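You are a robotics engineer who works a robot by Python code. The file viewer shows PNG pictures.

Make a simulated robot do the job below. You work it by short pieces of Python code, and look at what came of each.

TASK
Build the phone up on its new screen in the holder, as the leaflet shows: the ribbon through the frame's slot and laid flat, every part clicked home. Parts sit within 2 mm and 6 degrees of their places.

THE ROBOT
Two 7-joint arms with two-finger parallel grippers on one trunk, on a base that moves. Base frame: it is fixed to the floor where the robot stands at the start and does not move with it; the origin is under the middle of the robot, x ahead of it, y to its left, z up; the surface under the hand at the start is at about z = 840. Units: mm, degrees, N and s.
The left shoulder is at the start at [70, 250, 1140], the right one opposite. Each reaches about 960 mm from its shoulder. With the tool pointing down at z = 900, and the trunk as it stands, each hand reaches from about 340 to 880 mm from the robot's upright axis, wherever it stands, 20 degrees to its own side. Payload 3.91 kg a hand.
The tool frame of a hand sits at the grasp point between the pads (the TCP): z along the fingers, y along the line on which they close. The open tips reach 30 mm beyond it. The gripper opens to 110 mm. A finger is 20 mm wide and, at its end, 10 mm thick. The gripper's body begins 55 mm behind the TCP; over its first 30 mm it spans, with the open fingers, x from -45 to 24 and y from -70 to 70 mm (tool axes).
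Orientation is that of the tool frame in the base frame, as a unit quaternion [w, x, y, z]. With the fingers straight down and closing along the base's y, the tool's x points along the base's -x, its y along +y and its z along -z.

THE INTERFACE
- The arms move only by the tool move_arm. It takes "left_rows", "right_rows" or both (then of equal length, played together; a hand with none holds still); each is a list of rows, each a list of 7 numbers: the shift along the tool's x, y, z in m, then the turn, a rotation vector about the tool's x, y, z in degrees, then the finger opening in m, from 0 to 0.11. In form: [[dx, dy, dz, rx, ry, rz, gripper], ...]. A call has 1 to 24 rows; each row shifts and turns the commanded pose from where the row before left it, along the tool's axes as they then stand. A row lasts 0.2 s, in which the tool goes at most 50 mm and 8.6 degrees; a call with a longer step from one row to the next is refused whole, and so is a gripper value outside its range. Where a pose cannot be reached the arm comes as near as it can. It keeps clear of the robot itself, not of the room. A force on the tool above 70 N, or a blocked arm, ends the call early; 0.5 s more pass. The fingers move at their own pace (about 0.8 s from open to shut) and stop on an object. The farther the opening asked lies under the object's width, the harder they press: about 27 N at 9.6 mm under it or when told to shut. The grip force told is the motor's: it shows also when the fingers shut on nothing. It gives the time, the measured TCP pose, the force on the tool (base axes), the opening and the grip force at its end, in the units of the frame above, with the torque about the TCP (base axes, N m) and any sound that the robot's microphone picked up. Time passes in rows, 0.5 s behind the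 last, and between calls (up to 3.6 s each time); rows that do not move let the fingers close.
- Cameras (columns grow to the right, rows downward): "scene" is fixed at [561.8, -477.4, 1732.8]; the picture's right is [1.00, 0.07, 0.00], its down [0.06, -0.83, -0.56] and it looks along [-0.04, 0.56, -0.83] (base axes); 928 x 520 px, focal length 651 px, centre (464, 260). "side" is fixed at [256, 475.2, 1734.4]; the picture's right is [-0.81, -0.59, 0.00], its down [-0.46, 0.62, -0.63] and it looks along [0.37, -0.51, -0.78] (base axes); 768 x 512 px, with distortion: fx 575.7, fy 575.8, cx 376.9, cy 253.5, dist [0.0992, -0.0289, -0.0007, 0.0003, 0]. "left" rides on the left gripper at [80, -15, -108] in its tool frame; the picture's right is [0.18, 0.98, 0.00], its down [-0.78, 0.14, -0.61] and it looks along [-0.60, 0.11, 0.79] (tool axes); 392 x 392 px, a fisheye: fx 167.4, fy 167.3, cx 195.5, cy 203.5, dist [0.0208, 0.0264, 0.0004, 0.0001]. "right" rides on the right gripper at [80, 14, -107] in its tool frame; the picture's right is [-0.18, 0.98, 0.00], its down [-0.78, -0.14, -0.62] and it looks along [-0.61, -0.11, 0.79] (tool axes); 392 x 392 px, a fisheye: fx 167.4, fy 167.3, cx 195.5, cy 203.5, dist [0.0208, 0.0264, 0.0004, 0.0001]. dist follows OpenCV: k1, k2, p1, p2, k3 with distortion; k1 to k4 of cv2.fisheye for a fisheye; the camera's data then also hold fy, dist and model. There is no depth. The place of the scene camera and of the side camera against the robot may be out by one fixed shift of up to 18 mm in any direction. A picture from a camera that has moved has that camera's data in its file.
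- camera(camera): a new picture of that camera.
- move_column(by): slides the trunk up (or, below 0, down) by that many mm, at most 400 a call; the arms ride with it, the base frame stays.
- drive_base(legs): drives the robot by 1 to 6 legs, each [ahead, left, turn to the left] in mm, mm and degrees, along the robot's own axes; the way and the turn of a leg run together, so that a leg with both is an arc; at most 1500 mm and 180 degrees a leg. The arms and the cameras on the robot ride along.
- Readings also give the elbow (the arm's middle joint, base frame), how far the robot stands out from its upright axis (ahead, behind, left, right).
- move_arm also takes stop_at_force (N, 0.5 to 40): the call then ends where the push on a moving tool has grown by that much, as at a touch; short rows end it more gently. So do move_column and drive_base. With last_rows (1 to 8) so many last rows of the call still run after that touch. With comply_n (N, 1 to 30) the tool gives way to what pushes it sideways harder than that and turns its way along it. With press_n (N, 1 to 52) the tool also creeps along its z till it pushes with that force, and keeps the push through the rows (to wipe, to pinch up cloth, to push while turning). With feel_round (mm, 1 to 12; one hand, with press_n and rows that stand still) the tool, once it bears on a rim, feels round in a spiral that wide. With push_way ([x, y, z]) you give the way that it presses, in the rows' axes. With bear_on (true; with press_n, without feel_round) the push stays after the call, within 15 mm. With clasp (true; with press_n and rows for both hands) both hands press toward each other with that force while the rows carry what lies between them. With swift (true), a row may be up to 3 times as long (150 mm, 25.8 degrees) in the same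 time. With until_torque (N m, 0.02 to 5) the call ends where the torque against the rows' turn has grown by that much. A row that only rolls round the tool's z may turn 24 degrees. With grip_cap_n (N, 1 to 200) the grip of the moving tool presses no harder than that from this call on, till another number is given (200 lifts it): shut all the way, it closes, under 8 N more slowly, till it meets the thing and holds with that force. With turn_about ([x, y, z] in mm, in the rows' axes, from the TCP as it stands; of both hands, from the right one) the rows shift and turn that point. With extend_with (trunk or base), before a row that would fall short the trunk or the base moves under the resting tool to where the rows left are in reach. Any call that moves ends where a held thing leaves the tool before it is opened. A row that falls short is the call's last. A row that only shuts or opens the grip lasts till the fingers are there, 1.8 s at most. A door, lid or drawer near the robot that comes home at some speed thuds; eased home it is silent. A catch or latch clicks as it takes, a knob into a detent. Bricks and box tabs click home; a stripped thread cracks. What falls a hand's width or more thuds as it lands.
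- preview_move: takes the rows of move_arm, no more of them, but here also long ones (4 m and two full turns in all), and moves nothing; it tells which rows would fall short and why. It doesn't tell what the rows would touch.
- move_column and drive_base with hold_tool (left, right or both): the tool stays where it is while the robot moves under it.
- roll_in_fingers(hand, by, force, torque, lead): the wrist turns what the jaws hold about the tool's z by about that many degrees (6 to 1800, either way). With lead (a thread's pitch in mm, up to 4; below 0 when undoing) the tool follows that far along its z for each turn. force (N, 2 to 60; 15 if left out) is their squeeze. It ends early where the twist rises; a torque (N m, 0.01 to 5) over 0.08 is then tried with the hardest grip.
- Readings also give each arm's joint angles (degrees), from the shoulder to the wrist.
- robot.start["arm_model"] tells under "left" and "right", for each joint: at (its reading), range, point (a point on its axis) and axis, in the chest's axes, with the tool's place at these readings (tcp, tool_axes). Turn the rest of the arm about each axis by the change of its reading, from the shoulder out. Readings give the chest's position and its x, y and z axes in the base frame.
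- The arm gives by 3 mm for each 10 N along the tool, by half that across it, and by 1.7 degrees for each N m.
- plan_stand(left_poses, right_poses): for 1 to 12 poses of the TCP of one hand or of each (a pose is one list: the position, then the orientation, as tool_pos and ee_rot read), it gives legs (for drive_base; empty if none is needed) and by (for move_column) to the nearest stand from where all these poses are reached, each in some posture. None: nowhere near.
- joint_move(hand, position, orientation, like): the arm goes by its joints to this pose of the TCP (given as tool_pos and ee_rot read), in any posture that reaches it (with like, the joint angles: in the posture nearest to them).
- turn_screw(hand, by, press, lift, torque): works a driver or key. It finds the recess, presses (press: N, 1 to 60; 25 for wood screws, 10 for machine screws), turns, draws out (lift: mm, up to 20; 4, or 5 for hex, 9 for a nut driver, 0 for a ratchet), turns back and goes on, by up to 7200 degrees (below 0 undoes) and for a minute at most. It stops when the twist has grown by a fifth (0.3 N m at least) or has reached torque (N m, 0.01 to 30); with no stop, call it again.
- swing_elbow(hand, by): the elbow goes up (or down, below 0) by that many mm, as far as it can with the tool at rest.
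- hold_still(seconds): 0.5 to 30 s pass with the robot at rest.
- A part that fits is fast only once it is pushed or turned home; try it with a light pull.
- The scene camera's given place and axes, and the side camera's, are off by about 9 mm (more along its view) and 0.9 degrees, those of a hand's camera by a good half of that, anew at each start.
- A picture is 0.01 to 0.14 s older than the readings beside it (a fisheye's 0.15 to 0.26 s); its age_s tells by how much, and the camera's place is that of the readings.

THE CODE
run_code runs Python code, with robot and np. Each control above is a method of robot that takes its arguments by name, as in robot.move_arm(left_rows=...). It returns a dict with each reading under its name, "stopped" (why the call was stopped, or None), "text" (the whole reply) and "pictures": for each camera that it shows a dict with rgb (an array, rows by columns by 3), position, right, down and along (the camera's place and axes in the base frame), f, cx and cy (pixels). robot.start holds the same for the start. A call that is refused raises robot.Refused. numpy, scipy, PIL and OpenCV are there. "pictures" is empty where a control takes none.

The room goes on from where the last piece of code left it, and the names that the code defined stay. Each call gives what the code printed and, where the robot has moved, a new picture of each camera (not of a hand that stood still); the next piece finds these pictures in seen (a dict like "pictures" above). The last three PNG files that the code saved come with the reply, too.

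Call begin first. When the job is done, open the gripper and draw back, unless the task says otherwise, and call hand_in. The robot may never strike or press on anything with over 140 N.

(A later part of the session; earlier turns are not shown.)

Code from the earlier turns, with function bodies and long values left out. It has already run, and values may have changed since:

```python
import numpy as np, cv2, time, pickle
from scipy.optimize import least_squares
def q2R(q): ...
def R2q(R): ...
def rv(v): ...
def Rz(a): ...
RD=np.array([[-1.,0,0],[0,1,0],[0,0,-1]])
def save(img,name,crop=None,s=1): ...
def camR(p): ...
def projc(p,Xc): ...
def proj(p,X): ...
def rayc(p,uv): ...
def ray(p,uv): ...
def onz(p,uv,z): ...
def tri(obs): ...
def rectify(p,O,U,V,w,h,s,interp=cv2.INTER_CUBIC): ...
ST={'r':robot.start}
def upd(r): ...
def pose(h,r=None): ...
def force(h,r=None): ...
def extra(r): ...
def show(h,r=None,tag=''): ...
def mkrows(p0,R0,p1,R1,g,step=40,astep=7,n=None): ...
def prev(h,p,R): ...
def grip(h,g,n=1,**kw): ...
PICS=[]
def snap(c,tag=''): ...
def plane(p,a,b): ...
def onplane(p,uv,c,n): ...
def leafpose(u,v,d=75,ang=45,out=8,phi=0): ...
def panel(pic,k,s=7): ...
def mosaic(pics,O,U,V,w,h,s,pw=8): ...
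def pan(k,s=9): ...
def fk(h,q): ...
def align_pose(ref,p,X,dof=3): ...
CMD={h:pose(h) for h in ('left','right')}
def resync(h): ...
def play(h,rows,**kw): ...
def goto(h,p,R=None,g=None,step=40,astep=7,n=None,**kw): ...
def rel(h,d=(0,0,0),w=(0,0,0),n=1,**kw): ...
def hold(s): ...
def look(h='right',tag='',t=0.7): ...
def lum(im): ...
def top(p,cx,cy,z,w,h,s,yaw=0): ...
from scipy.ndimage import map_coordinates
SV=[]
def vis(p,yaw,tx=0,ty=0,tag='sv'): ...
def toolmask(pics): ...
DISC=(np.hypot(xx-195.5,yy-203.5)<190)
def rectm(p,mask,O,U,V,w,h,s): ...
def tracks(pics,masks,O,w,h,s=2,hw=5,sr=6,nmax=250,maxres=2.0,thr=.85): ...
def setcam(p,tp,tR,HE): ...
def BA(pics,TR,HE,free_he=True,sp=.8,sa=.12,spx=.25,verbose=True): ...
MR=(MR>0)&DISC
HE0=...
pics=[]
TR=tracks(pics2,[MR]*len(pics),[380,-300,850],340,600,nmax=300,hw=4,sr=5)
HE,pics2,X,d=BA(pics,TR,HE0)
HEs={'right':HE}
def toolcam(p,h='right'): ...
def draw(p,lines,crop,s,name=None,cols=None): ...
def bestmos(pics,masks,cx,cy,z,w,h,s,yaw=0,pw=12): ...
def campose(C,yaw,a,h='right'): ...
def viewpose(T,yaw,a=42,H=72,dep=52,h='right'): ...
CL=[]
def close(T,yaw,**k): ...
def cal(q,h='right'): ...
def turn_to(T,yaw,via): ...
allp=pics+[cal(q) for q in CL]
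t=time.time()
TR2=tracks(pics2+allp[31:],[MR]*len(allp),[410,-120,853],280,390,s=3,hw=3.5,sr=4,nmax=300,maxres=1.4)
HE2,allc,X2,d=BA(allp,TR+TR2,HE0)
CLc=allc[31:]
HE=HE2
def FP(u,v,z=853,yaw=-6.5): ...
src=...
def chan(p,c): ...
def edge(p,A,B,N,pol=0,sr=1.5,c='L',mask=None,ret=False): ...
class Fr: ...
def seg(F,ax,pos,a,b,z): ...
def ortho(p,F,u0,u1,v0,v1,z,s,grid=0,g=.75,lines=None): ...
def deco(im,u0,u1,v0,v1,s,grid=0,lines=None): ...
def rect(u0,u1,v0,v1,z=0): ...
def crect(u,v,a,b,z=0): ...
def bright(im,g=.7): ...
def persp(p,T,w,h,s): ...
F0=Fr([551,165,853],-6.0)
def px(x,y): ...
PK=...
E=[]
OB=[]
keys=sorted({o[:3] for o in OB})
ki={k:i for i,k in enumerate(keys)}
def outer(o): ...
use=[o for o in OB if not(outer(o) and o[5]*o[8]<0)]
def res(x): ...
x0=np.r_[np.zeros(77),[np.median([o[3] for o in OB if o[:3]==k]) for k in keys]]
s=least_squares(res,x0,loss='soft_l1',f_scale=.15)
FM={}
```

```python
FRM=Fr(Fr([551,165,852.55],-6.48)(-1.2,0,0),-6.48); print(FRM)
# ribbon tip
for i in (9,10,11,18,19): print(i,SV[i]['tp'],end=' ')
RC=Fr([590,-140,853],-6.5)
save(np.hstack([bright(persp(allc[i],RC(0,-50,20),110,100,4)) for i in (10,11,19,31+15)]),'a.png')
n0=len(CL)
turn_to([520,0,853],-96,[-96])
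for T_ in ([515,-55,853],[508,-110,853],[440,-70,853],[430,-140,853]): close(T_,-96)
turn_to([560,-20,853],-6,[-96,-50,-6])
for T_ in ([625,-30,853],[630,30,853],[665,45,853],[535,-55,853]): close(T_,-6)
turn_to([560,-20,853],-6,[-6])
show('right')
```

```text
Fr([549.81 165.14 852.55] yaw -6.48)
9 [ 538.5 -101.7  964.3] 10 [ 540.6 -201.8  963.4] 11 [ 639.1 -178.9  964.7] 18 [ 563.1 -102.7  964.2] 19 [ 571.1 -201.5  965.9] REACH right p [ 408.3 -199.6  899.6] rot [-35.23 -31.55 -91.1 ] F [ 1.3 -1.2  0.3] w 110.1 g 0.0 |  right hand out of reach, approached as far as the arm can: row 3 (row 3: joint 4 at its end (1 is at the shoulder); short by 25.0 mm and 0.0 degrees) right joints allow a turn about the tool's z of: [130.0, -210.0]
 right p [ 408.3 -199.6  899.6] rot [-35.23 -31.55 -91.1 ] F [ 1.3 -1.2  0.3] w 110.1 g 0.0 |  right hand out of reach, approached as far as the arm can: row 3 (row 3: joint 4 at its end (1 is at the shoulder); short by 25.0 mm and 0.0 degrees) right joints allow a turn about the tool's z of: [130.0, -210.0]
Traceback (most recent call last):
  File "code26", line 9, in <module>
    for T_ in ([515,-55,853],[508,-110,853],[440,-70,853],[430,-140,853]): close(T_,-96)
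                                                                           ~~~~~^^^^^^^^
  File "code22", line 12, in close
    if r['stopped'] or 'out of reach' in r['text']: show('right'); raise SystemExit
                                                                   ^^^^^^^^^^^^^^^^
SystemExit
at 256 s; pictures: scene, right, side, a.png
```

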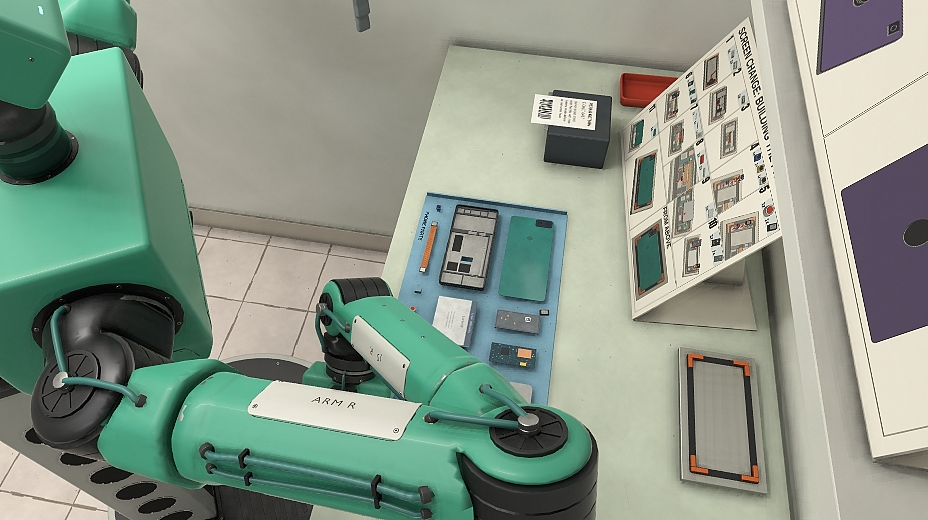

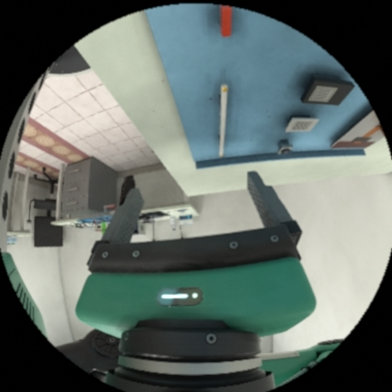

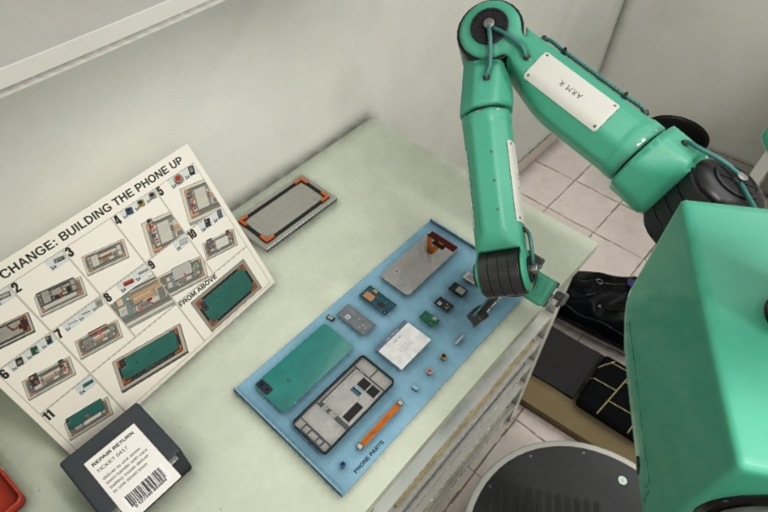

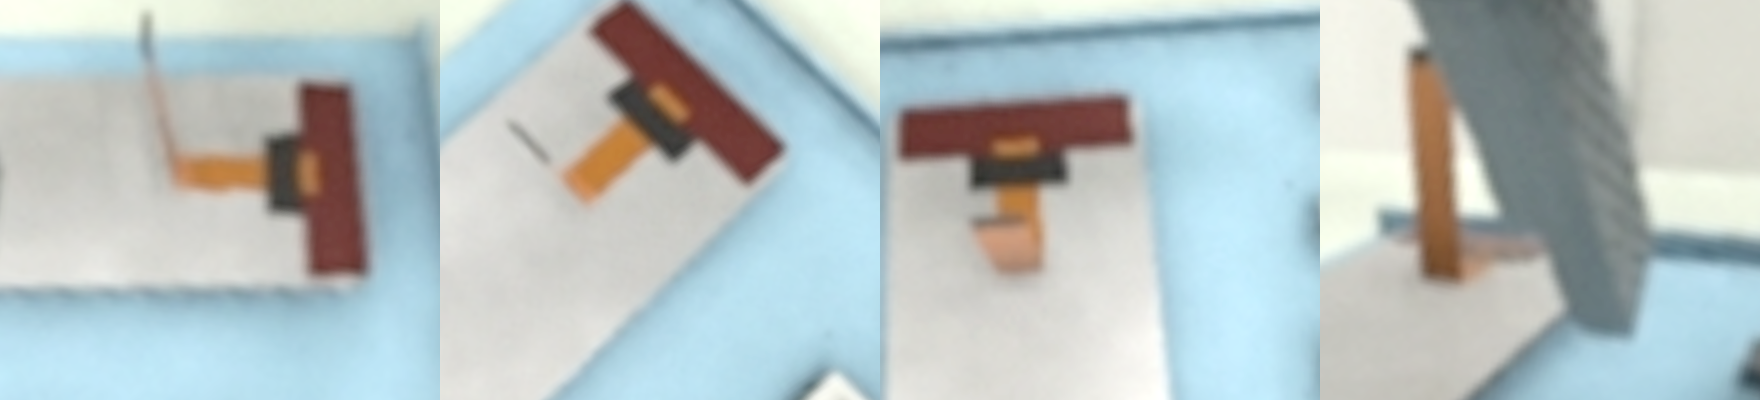

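```python
p,R=CMD['right']; goto('right',p+[20,60,90],R)
goto('right',[560,-60,1010],Rz(-50)@RD); goto('right',[720,-130,1000],Rz(-6)@RD)
HV=[]
def at(p,yaw,a=0,tag='hv',lst=None):
    r=goto('right',p,Rz(yaw)@rv([0,-a,0])@RD,step=30)
    if r['stopped'] or 'out of reach' in r['text']: show('right'); raise SystemExit
    q=look('right',tag); (HV if lst is None else lst).append(q); return q
at([840,-130,930],-6,20); at([880,-200,920],-6,30); at([890,-140,915],-6,35); at([880,-90,915],-6,30)
at([860,-130,930],-6,0); at([870,-200,930],15,0); at([850,-200,930],-50,0);at([870,-200,925],-94,0); at([860,-240,925],-94,25)
show('right'); print(ST['r']['right_joint angles'],ST['r']['right_elbow'])
save(np.hstack([HV[1]['rgb'][:270],HV[8]['rgb'][:270]]),'a.png',s=2)
hp=[cal(q) for q in HV]
TRH=tracks(hp,[MR]*len(hp),[800,-260,850],200,300,s=3,hw=4,sr=6,nmax=60,maxres=2)
_,hpc,XH,d=BA(hp,TRH,HE,free_he=False)
HF=Fr([900,-120,850],-4)
im=bestmos(hpc,[MR]*len(hp),900,-120,852,240,150,6.5,-4,12)
for x in XH:
    l=HF.inv(x); u,v=int((120-l[1])*6.5),int((75-l[0])*6.5); cv2.circle(im,(u,v),2,(255,0,255),-1); cv2.putText(im,'%.1f'%(x[2]-800),(u+2,v-3),0,.42,(0,0,255),1,cv2.LINE_AA)
save(deco(im,-75,75,-120,120,6.5,10),'b.png')
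```

```text
right p [ 861.9 -242.7  925.8] rot [-20.32 -18.9  -92.54] F [0.  0.4 0.1] w 110.1 g 0.1 |  
[103.3, 49.5, -119.0, 73.7, -92.0, 93.6, -39.1] [600.4, -402.6, 1194.2]
BA obs 182 pts 42 median px 0.198 he [  88.74   17.64 -113.4 ] drot [-0.  0.  0.] pose sd [0.42 0.65 0.54 0.04 0.01 0.04]
at 281 s; pictures: scene, right, side, a.png, b.png
```

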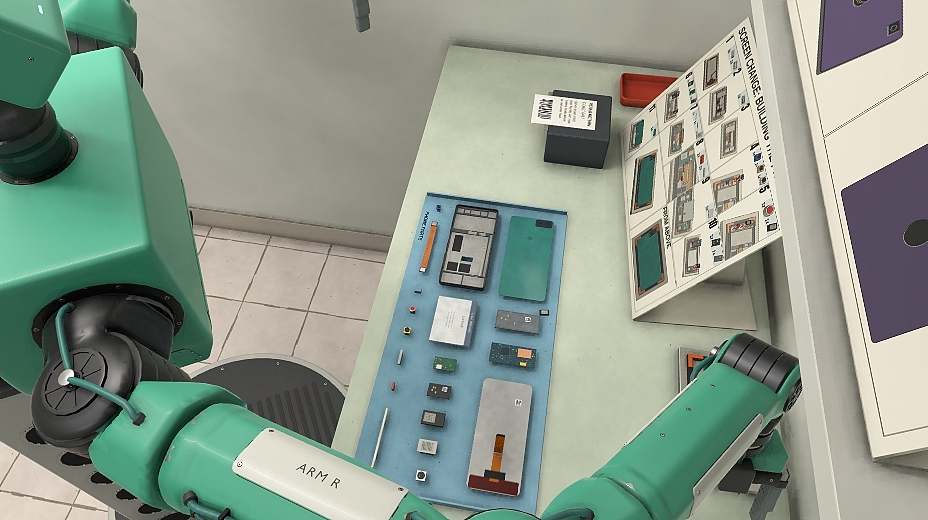

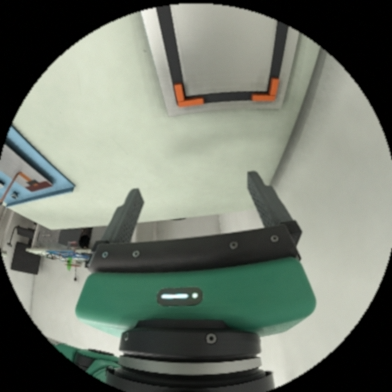

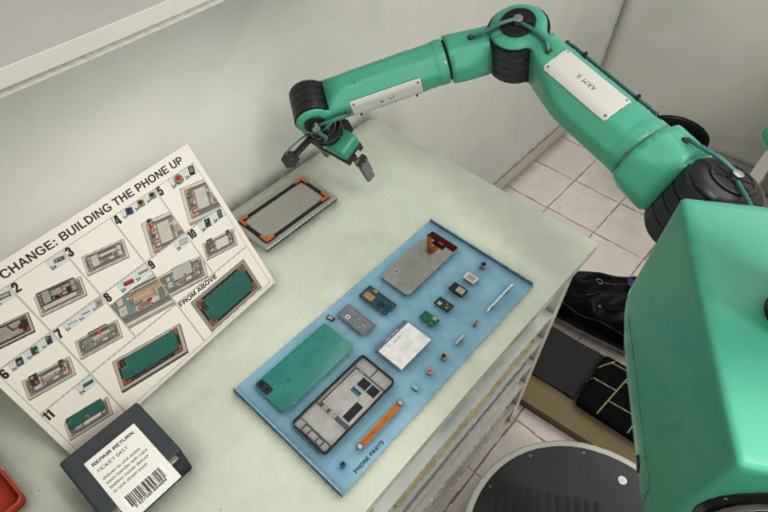

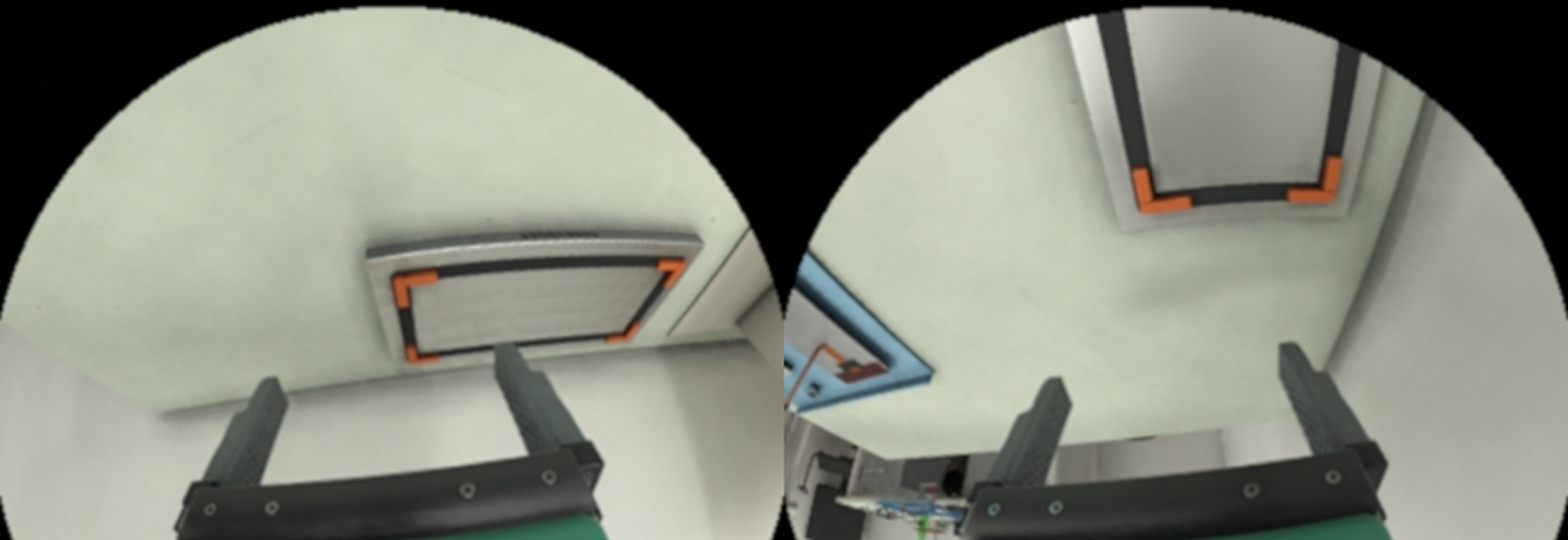

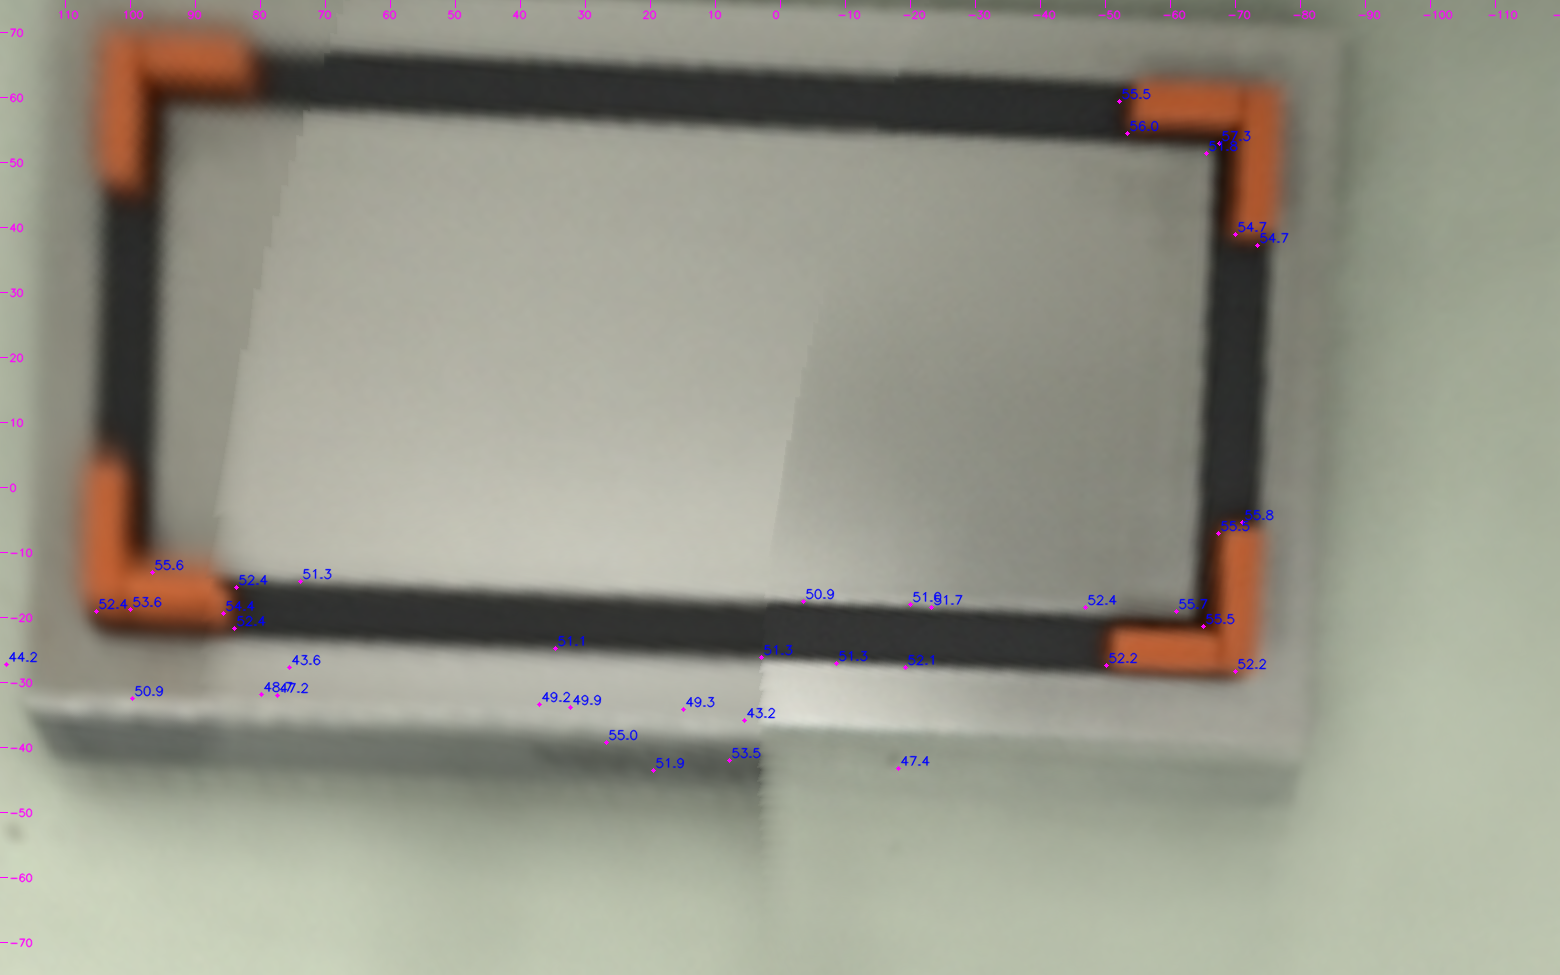

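```python
HF=Fr([920.5,-106,851],-5.9)
q=hpc[8]
print('table back',HF.inv(onz(q,[(1425-784)/2,95/2],841)),HF.inv(onz(q,[(1330-784)/2,360/2],841)))
print('table back2',HF.inv(onz(hpc[1],[165/2,412/2],841)),HF.inv(onz(hpc[1],[400/2,378/2],841)),HF.inv(onz(hpc[1],[700/2,344/2],841)))
old=[p for p in PICS if p['cam']=='right' and p['tag']==''][:2]
o=cal(old[0]); print('skirting floor',HF.inv(onz(o,[27,153],0)),HF.inv(onz(o,[175,184],0)))
save(bright(ortho(q,HF,20,130,-170,-40,-10,5,10)),'a.png')
rows=[]
for q in (hpc[7],hpc[8],hpc[1],hpc[2]): rows.append(np.hstack([ortho(q,HF,-56,-16,-100,-60,3,10,5),ortho(q,HF,16,56,-100,-60,3,10,5)]))
save(np.vstack([np.hstack(rows[:2]),np.hstack(rows[2:])]),'b.png')
save(SV[10]['rgb'],'c.png',s=2)
```

```text
table back [ 87.47 -38.45 -10.  ] [  88.55 -248.45  -10.  ]
table back2 [  84.1  -354.39  -10.  ] [ 91.55 -98.69 -10.  ] [ 94.46 226.18 -10.  ]
skirting floor [   87.53 -1908.31  -851.  ] [  85.13 -383.61 -851.  ]
at 281 s; pictures: a.png, b.png, c.png
```

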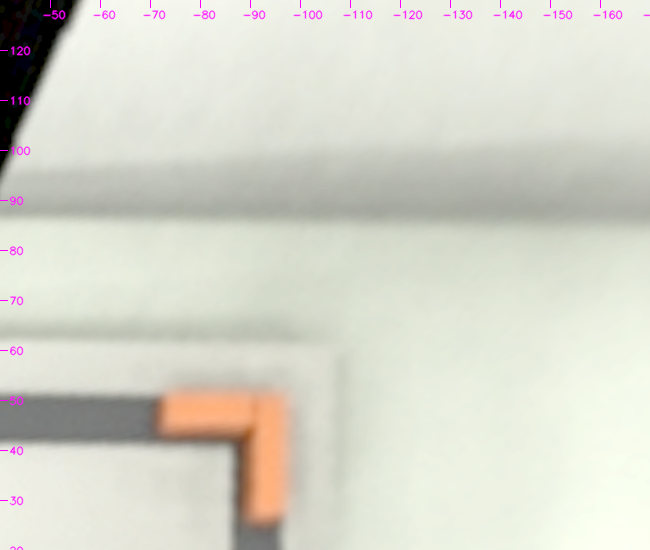

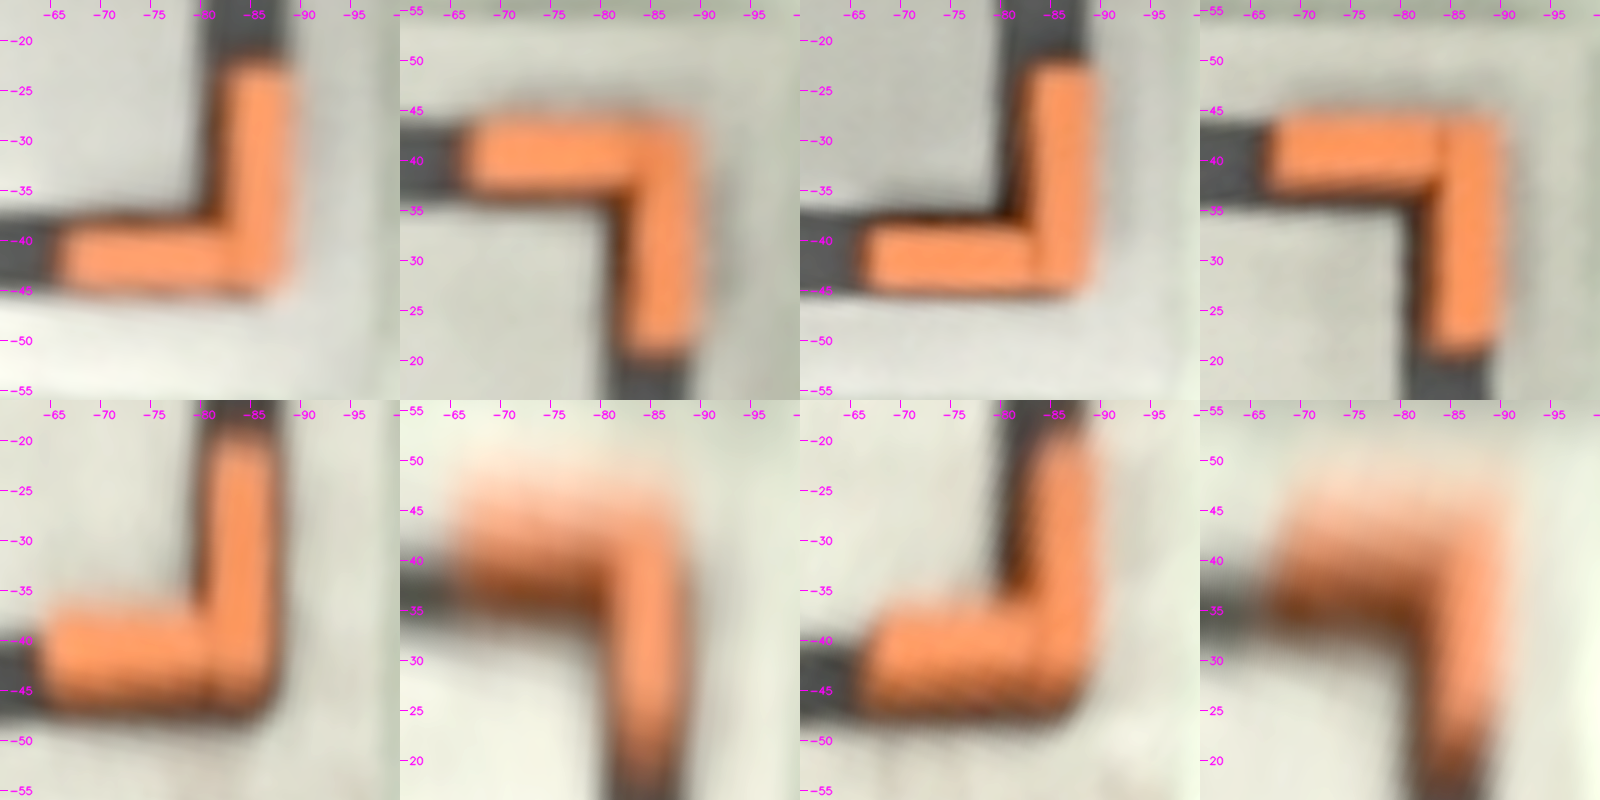

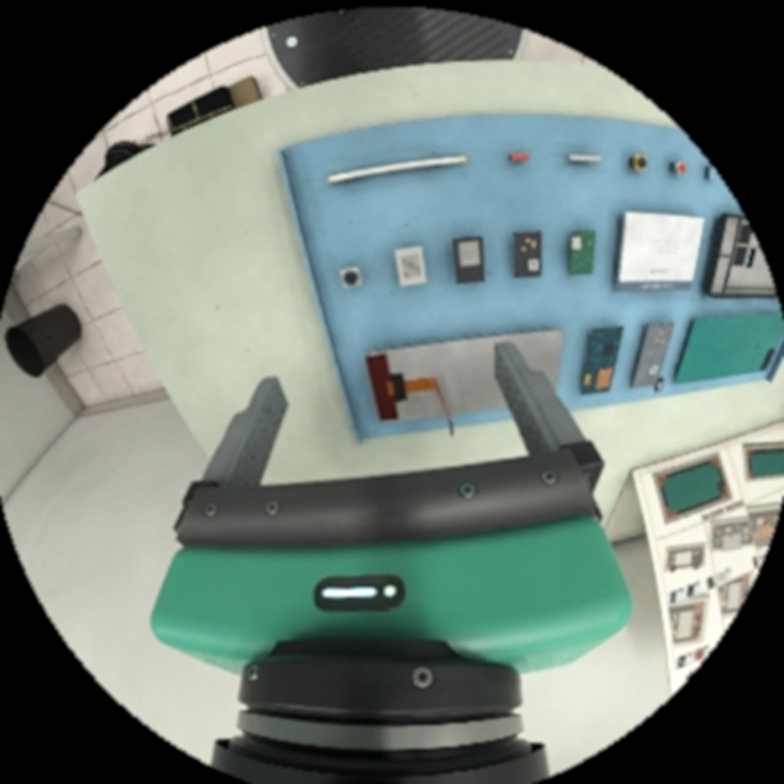

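```python
src = r'''
def boxedges(name,u0,u1,v0,v1,zin,zout,pol,c='L',m=1.5,L=16,sides='uUvV',sr=1.5):
    """edges of a rectangle; pol=+1: inside brighter. zin/zout: name of the height that applies when the camera is on the inner/outer side of the edge"""
    E=[]
    for sd,ax,pos,a,b,sg in (('u','u',u0,v0,v1,1),('U','u',u1,v0,v1,-1),('v','v',v0,u0,u1,1),('V','v',v1,u0,u1,-1)):
        if sd not in sides: continue
        mm=m if np.isscalar(m) else m[0 if ax=='u' else 1]
        ee=np.linspace(a+mm,b-mm,max(1,int((b-a-2*mm)/L))+1)
        for j in range(len(ee)-1): E.append(dict(k=name+'.'+sd,ax=ax,pos=pos,a=ee[j],b=ee[j+1],sg=sg,pol=pol*sg,zin=zin,zout=zout,c=c,sr=sr))
    return E
def measure(pics,F,E,Z,minpx=.6,ming=6,masks=None):
    O=[]
    for i,q in enumerate(pics):
        cl=F.inv(q['position'])
        for e in E:
            ia=0 if e['ax']=='u' else 1
            zn=e['zin'] if (cl[ia]-e['pos'])*e['sg']>0 else e['zout']
            if zn is None: continue
            z=Z[zn] if isinstance(zn,str) else zn
            A,B,N=seg(F,e['ax'],e['pos'],e['a'],e['b'],z)
            m=edge(q,A,B,N,e['pol'],e['sr'],e['c'],None if masks is None else masks[i])
            if m is None or m[2]<minpx or m[1]<ming: continue
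            O.append(dict(i=i,k=e['k'],ia=ia,meas=e['pos']+m[0],pos=e['pos'],t=(e['a']+e['b'])/2,sl=(cl[ia]-e['pos'])/(cl[2]-z),zn=zn,w=m[2]*min(1,np.sqrt(m[3]/10)),g=m[1]))
    return O
def fitmodel(pics,F,E,Z,sc=.3,**kw):
    O=measure(pics,F,E,Z,**kw); K=sorted({o['k'] for o in O}); ZN=sorted(Z); n=len(pics)
    ik=np.array([K.index(o['k']) for o in O]); iz=np.array([ZN.index(o['zn']) for o in O]); g=lambda k:np.array([o[k] for o in O]); ia,ii,t,sl,w=g('ia'),g('i'),g('t'),g('sl'),g('w'); dm=g('meas')-g('pos')
    def f(x):
        dz=x[1:1+len(ZN)]; dk=x[1+len(ZN):1+len(ZN)+len(K)]; c=x[1+len(ZN)+len(K):].reshape(n,3)
        return np.r_[(dk[ik]-dz[iz]*sl+(2*ia-1)*t*np.radians(x[0])+c[ii,ia]+c[ii,2]*sl-dm)*w,c.ravel()*.1/sc,dz*.01,dk*.002]
    s=least_squares(f,np.zeros(1+len(ZN)+len(K)+3*n),loss='soft_l1',f_scale=.15); x=s.x
    pos={o['k']:o['pos'] for o in O}
    out={k:round(float(pos[k]+x[1+len(ZN)+j]),2) for j,k in enumerate(K)}; Zo={k:round(float(Z[k]+x[1+j]),2) for j,k in enumerate(ZN)}
    print('n',len(O),'res',np.median(np.abs(s.fun[:len(O)])).round(3),'yaw',round(F.yaw+x[0],2),Zo,out)
    return F.yaw+x[0],Zo,out
'''
open('h6.py','w').write(src); exec(src)
E=boxedges('in',-37,36,-81,81,'fl','rim',1,m=(18,18),sr=2)+boxedges('out',-45,44,-89,89,'rim','pl',-1,m=(26,26),sr=2)
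fitmodel(hpc,HF,E,dict(fl=0,rim=1,pl=0),sc=.5)
E=[]
for su in(-1,1):
  for sv in(-1,1):
    u=sorted([su*37-.5,su*44.5-.5]); v=sorted([sv*66,sv*89]); E+=boxedges('o%d%d'%(su,sv),*u,*v,'top',None,1,c='R',m=(4,1.5),sides='uU',sr=2)
    u=sorted([su*21,su*44.5]); v=sorted([sv*82,sv*89]); E+=boxedges('p%d%d'%(su,sv),*u,*v,'top',None,1,c='R',m=(1.5,4),sides='vV',sr=2)
fitmodel(hpc,HF,E,dict(top=4),sc=.5,ming=4)
print('frame')
E=boxedges('o',-37.5,37.5,-82.5,82.5,'top',None,-1,m=8,c='B',sr=2.5)
fitmodel(CLc,FRM,E,dict(top=5.6),sc=.1)
SC=Fr([601.5,-156,853.6],-6.5)
save(np.vstack([ortho(allc[i],SC,-45,45,-95,95,0,5,10) for i in (10,18)]),'a.png')
```

```text
n 148 res 0.042 yaw -6.41 {'fl': 0.4, 'pl': 0.69, 'rim': 1.07} {'in.U': 36.44, 'in.V': 80.61, 'in.u': -36.65, 'in.v': -80.99, 'out.U': 45.34, 'out.V': 89.47, 'out.u': -45.41, 'out.v': -89.89}
n 29 res 0.014 yaw -6.33 {'top': 5.24} {'o-1-1.U': -38.38, 'o-1-1.u': -44.23, 'o-11.U': -37.96, 'o1-1.U': 43.69, 'p-1-1.V': -81.99, 'p-1-1.v': -88.42, 'p-11.V': 87.91, 'p1-1.V': -81.99, 'p1-1.v': -88.6, 'p11.V': 87.97}
frame
n 175 res 0.111 yaw -6.56 {'top': 4.94} {'o.U': 37.79, 'o.V': 82.24, 'o.u': -37.42, 'o.v': -82.2}
at 281 s; pictures: a.png
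```

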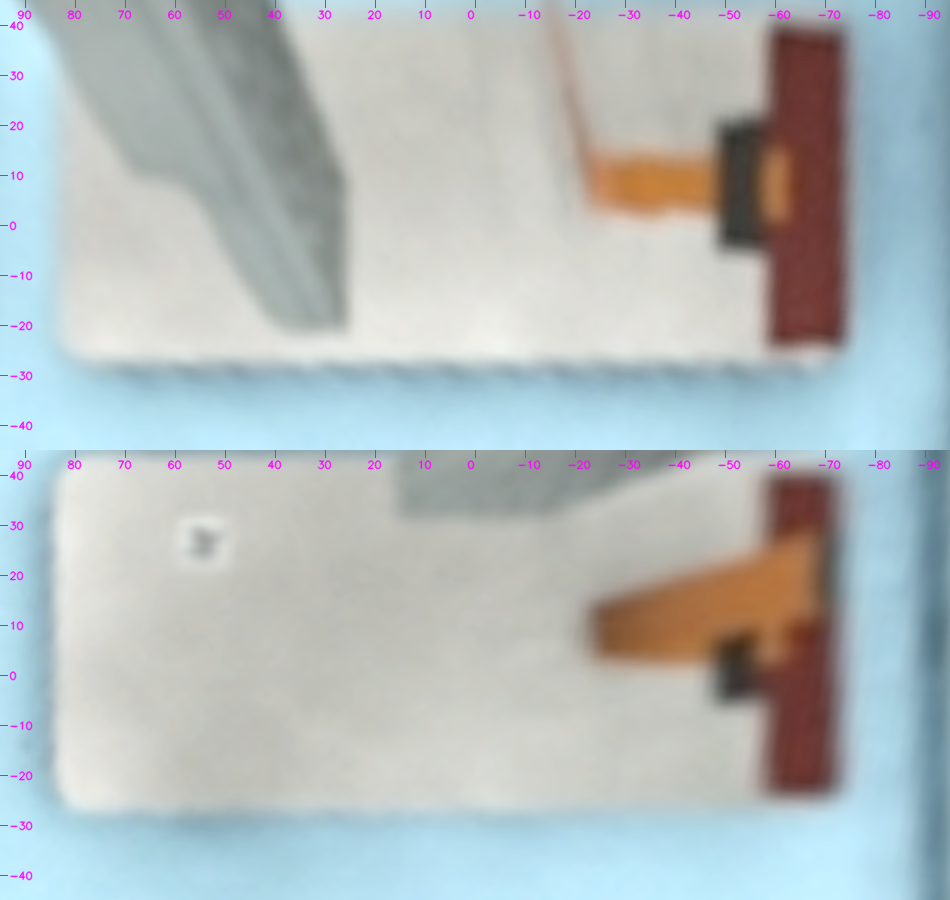

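```python
src = r'''
def cal(q,h='right'):
    tp=(q['tp']+q['position']-q['tR']@HE0[0])/2
    r=setcam(q,tp,q['tR'],HEs[h]); r['tp']=tp; return r
def fingermask(gw,extra=None):
    m=np.ones((392,392),np.uint8); tc=setcam(SV[0],np.zeros(3),np.eye(3),HEs['right'])
    cv2.fillPoly(m,[np.array([[0,392],[66,325],[82,265],[90,238],[100,232],[137,237],[200,232],[262,224],[295,217],[305,224],[305,258],[322,305],[392,392]])],0)
    bx=[]
    for s in (1,-1):
        bx+=[((-11,11),(s*(gw/2-1),s*(gw/2+11)),(-10,31)),((-11,11),(s*(gw/2-1),s*(gw/2+16)),(-55,5))]
    for b in bx+(extra or []):
        P_=np.array([(x,y,z) for x in b[0] for y in b[1] for z in np.linspace(*b[2],4)],float)
        cv2.fillConvexPoly(m,cv2.convexHull(np.round(proj(tc,P_)).astype(np.int32)),0)
    return (cv2.erode(m,np.ones((3,3),np.uint8))>0)&DISC
def patch(p,X,hw,s):
    t=np.arange(-int(hw*s),int(hw*s)+1)/s; a,b=np.meshgrid(t,t); uv=proj(p,X+np.stack([a,b,a*0],-1)).astype(np.float32)
    return cv2.remap(p['rgb'],uv[...,0],uv[...,1],cv2.INTER_CUBIC).astype(np.float32),uv
def ncc(big,t):
    c=cv2.matchTemplate(big,t,cv2.TM_CCOEFF_NORMED); S=(c.shape[0]-1)//2; v,u=np.unravel_index(c.argmax(),c.shape)
    if min(u,v)==0 or max(u,v)==2*S: return None
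    g=np.array([c[v,u+1]-c[v,u-1],c[v+1,u]-c[v-1,u]])/2; hxy=(c[v+1,u+1]+c[v-1,u-1]-c[v+1,u-1]-c[v-1,u+1])/4
    H=np.array([[c[v,u+1]+c[v,u-1]-2*c[v,u],hxy],[hxy,c[v+1,u]+c[v-1,u]-2*c[v,u]]])
    if np.linalg.det(H)<=0: return None
    d=-np.linalg.solve(H,g)
    if abs(d).max()>1: return None
    return np.array([u-S,v-S])+d,c[v,u]
def movecam(q,x):
    return setcam(q,q['Tp']+x[:3],rv(x[3:6])@q['TR'],HEs['right'])
def locmap(q,MAP,mask=None,s=2.5,verbose=True):
    pics,TRK,XX=MAP; q=cal(q); mask=fingermask(q['gw']) if mask is None else mask; PX=[];PU=[]
    for t,X in zip(TRK,XX):
        d=q['position']-X; r=np.linalg.norm(d)
        if r>260 or not 843<X[2]<860: continue
        big,uv=patch(q,X,7,s); k=int(3*s); ui=np.round(uv[k:-k,k:-k]).astype(int)
        if ui.min()<0 or ui.max()>391 or not mask[ui[...,1],ui[...,0]].all(): continue
        i,u0=min(t,key=lambda o:np.linalg.norm(pics[o[0]]['position']-q['position'])); Xr=onz(pics[i],u0,X[2])
        m=ncc(big,patch(pics[i],Xr,4,s)[0])
        if m is None or m[1]<.88: continue
        PX.append(X); PU.append(proj(q,X+np.r_[m[0]/s,0]))
    PX=np.array(PX);PU=np.array(PU)
    if len(PX)<6: print('locmap: few points',len(PX)); return q
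    def f(x):
        e=(proj(movecam(q,x),PX)-PU)/.25; a=np.linalg.norm(e,axis=1,keepdims=True)+1e-9
        return np.r_[(e*np.sqrt(np.log1p(a*a))/a).ravel(),x/[.7,.7,.7,.07,.07,.08]]
    x=least_squares(lambda x:np.r_[(proj(movecam(q,x),PX)-PU).ravel()/.4,x/[.7,.7,.7,.07,.07,.08]],np.zeros(6),loss='soft_l1').x
    x=least_squares(f,x).x; r=movecam(q,x)
    if verbose: print(' loc n',len(PX),'med',np.median(np.linalg.norm(proj(r,PX)-PU,axis=1)).round(2),'Tp',r['Tp'],'corr',x,'cmd-Tp',q['cmd'][0]-r['Tp'])
    return r
def meanF(h='right',t=1.0):
    r=hold(t); return np.array(r[h+'_mean force'])
def dz(d,h='right',n=None,**kw):
    p,R=CMD[h]; return goto(h,p+[0,0,d],R,n=n,**kw)
def sounds(r): return [l for l in extra(r) if 'joints allow' not in l and not l.startswith('at ')]
'''
open('h7.py','w').write(src); exec(src)
MAP=(allc,TR+TR2,X2)
HF=Fr(HF(-.1,-.15,.5),-6.4); print(HF)
goto('right',[780,-150,1000],Rz(-60)@RD); goto('right',[560,-40,990],Rz(-30)@RD)
goto('right',[481,-68,920],Rz(-6.5)@RD,g=0); grip('right',0); show('right')
goto('right',[481,-68,884]); q=locmap(look(),MAP)
tc=q; draw(q,[[q['Tp']+q['TR']@[x,y,875.5-q['Tp'][2]+30+2*(q['Tp'][2]-875.5)] for x,y,_ in crect(0,0,20,20)]],(120,110,280,250),6,'a.png')
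print(meanF())
```

```text
Fr([ 920.39 -106.14  851.5 ] yaw -6.40)
 right p [483.1 -69.5 921.6] rot [ 0.    0.11 -6.54] F [ 0.1  1.  -0.3] w 0.1 g 19.5 |  right joints allow a turn about the tool's z of: [230.0, -110.0]
 loc n 69 med 0.32 Tp [482.58 -68.56 885.83] corr [ 0.13  0.65 -0.17  0.03  0.02 -0.01] cmd-Tp [-1.58  0.56 -1.83]
[ 0.24  0.02 -0.26]
at 289 s; pictures: scene, right, side, a.png
```

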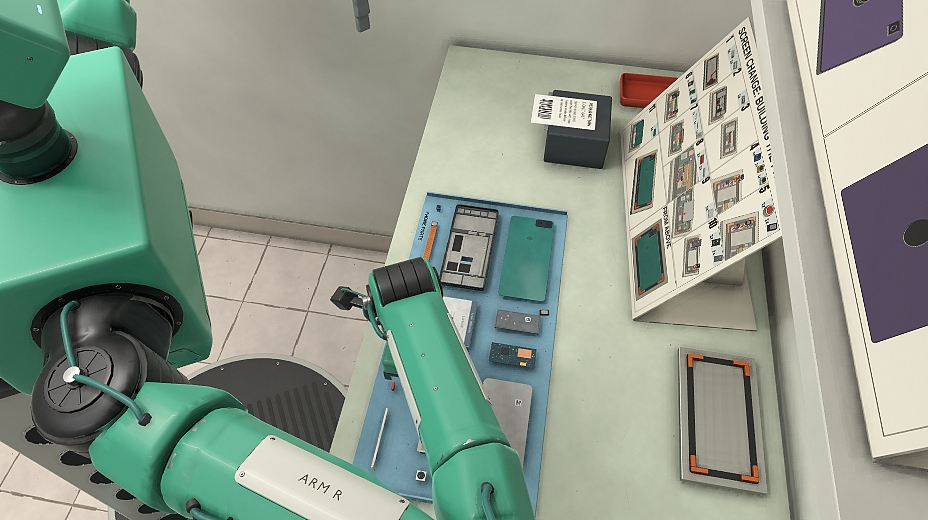

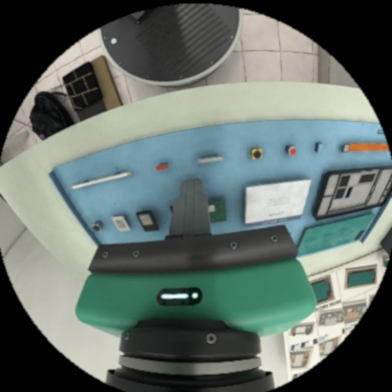

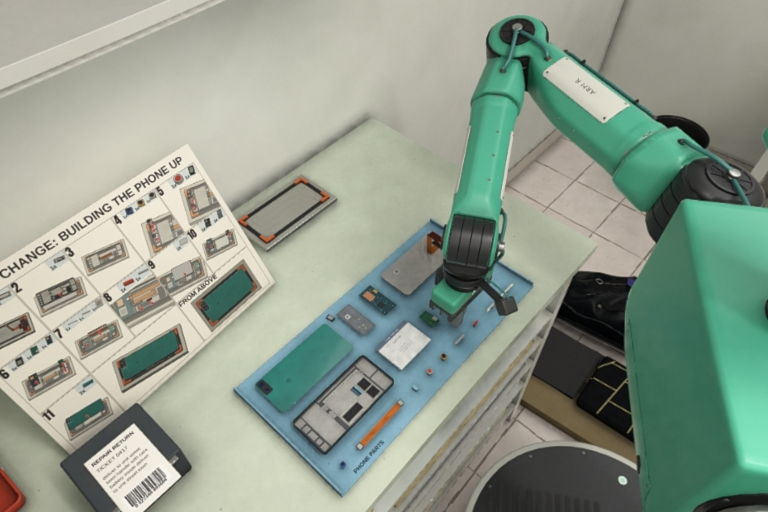

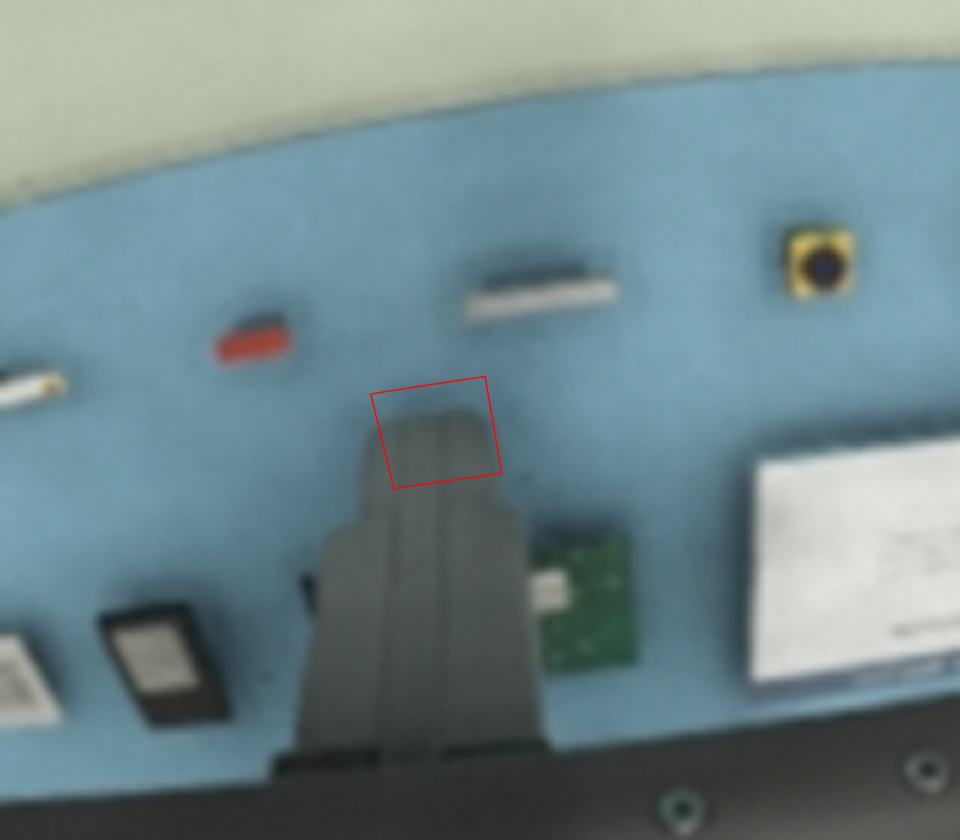

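```python
F0_=meanF(t=2); dz(-8,n=2)
for i in range(8):
    q=locmap(look(),MAP,verbose=False); F=meanF(t=1)-F0_; print(CMD['right'][0][2],q['Tp'],F,ST['r']['right_wrist_torque'])
    if F[2]>5: break
    dz(-.8)
dz(12,n=2); q=locmap(look(),MAP)
print(ST['r']['text'])
```

```text
876.0000000000001 [482.98 -68.25 877.04] [ 0.1  -0.26  0.08] [-0.02, 0.0, -0.03]
875.2000000000002 [482.43 -68.29 876.15] [ 0.    0.29 -0.01] [-0.02, 0.01, 0.01]
874.4000000000002 [482.45 -68.26 876.15] [-0.26 -0.15  0.03] [-0.04, 0.03, 0.0]
873.6000000000003 [482.15 -67.65 875.54] [-0.21 -0.14 -0.11] [0.01, 0.01, 0.01]
872.8000000000003 [482.37 -67.52 874.5 ] [-0.49 -0.07 -0.02] [0.04, -0.01, -0.02]
872.0000000000003 [482.34 -67.43 874.17] [1.01 0.91 1.96] [0.02, -0.07, -0.02]
871.2000000000004 [482.3  -67.42 874.17] [1.46 0.82 1.73] [0.03, -0.03, 0.04]
870.4000000000004 [482.36 -67.42 874.12] [1.43 1.18 4.83] [0.02, -0.09, 0.03]
 loc n 60 med 0.29 Tp [481.34 -68.86 883.16] corr [ 1.13  0.5  -0.26  0.02  0.03 -0.01] cmd-Tp [-0.34  0.86 -1.56]
time_s: 310.4
left_tool_pos: [329.1, 441.1, 1126.9]
left_ee_rot: [0.0, -0.341, 0.94, -0.003]
left_ft_force: [0.1, -0.3, -1.1]
left_mean force: [0.09, -0.09, -0.14]
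left_wrist_torque: [0.02, 0.01, 0.0]
left_gripper_width: 109.9
left_grasp_force: 0.1
left_joint angles: [144.3, 64.1, -125.1, 119.0, -64.0, 93.0, -116.6]
left_elbow: [-22.3, 574.5, 1289.5]
right_tool_pos: [481.3, -69.9, 883.6]
right_ee_rot: [0.0, 0.057, 0.998, 0.0]
right_ft_force: [0.3, -0.9, 0.1]
right_mean force: [0.2, -0.18, -0.05]
right_wrist_torque: [0.01, 0.02, 0.0]
right_gripper_width: 0.1
right_grasp_force: 20.1
right_joint angles: [98.9, 50.2, -113.6, 138.1, -98.9, 74.5, -60.6]
right_elbow: [600.8, -408.1, 1176.4]
trunk travel left (down, up): [-575.0, 365.0]
robot x, y, heading: [56.8, -51.5, 25.2]
stands out: [506.0, 290.0, 686.0, 624.0]
chest position: [64.6, -54.1, 1140.7]
chest axes: [[0.9063, 0.4226, -0.003], [-0.4226, 0.9063, -0.0004], [0.0025, 0.0017, 1.0]]
at 310 s; pictures: scene, side
```

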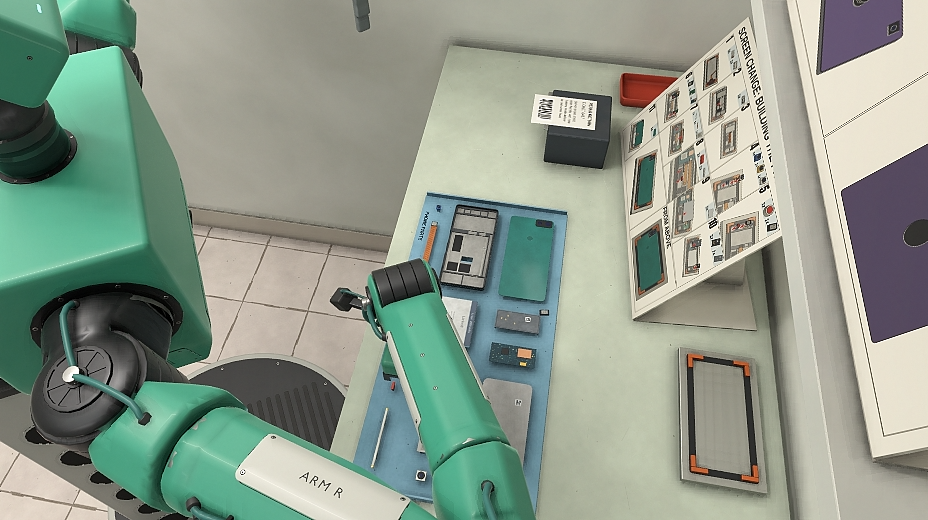

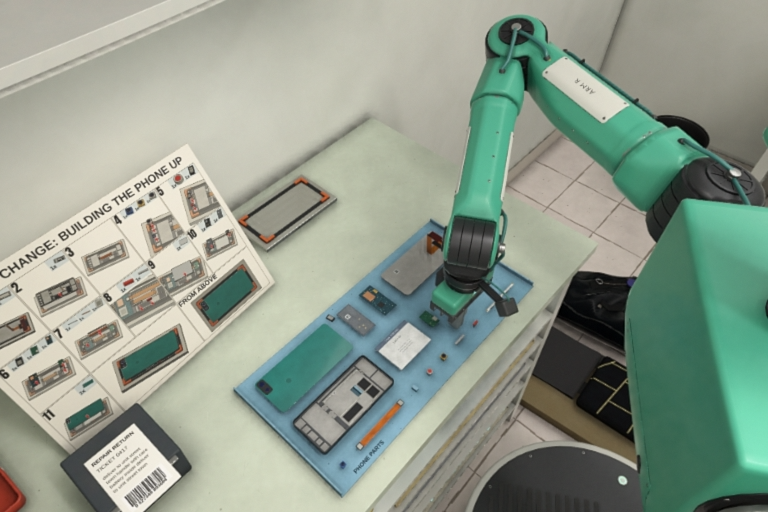

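```python
TIP=29.5
goto('right',[490,-70,990]); SC=Fr(SC(8.3,4.5,0),-6.45)
goto('right',SC(0,0,140),Rz(-96.45)@RD,g=100)
SS=[]
for a in ((0,0,80),(0,-25,50),(0,0,45),(0,25,45)):
    goto('right',SC(*a),step=25); SS.append(locmap(look(),MAP))
goto('right',SC(0,0,45)); SS.append(locmap(look(),MAP))
E=boxedges('s',-36,36,-80,80,'top',None,1,c='R',m=10,sr=2,sides='uUV')+boxedges('red',-33,33,-78.5,-63,'top','top',-1,c='L',m=3,sr=2)
ps=SS+[allc[i] for i in(9,10,11,18,19)]
fitmodel(ps,SC,E,dict(top=0),sc=.1,masks=[fingermask(100)]*5+[MR]*5,ming=4)
save(ortho(SS[-1],SC,-60,60,-100,100,0,6,10,lines=[crect(0,0,72,160)]),'a.png')
# ribbon tip by triangulation
save(np.hstack([bright(persp(p,SC(0,-20,55),50,60,7)) for p in (allc[10],SS[0],SS[3],allc[46])]),'b.png')
```

```text
loc n 98 med 0.26 Tp [ 611.52 -153.09  935.56] corr [ 0.36  0.14  0.01  0.04 -0.03  0.02] cmd-Tp [-1.27  0.62 -1.96]
 loc n 74 med 0.27 Tp [ 609.5  -178.08  906.59] corr [ 0.14  0.25  0.59 -0.   -0.02  0.  ] cmd-Tp [-2.05  0.77 -2.99]
 loc n 76 med 0.26 Tp [ 610.99 -153.34  899.7 ] corr [-0.67  0.39  0.45 -0.    0.    0.02] cmd-Tp [-0.73  0.87 -1.1 ]
 loc n 106 med 0.28 Tp [ 613.84 -128.77  900.09] corr [-0.23  0.01  0.14  0.08 -0.02  0.03] cmd-Tp [-0.77  1.14 -1.49]
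 loc n 75 med 0.29 Tp [ 610.13 -152.77  900.21] corr [ 0.31  1.36  0.5   0.01 -0.02  0.  ] cmd-Tp [ 0.13  0.31 -1.61]
n 139 res 0.054 yaw -6.49 {'top': -0.99} {'red.U': 32.59, 'red.V': -63.03, 'red.u': -32.59, 'red.v': -79.22, 's.U': 36.25, 's.V': 79.8, 's.u': -35.91}
at 323 s; pictures: scene, right, side, a.png, b.png
```

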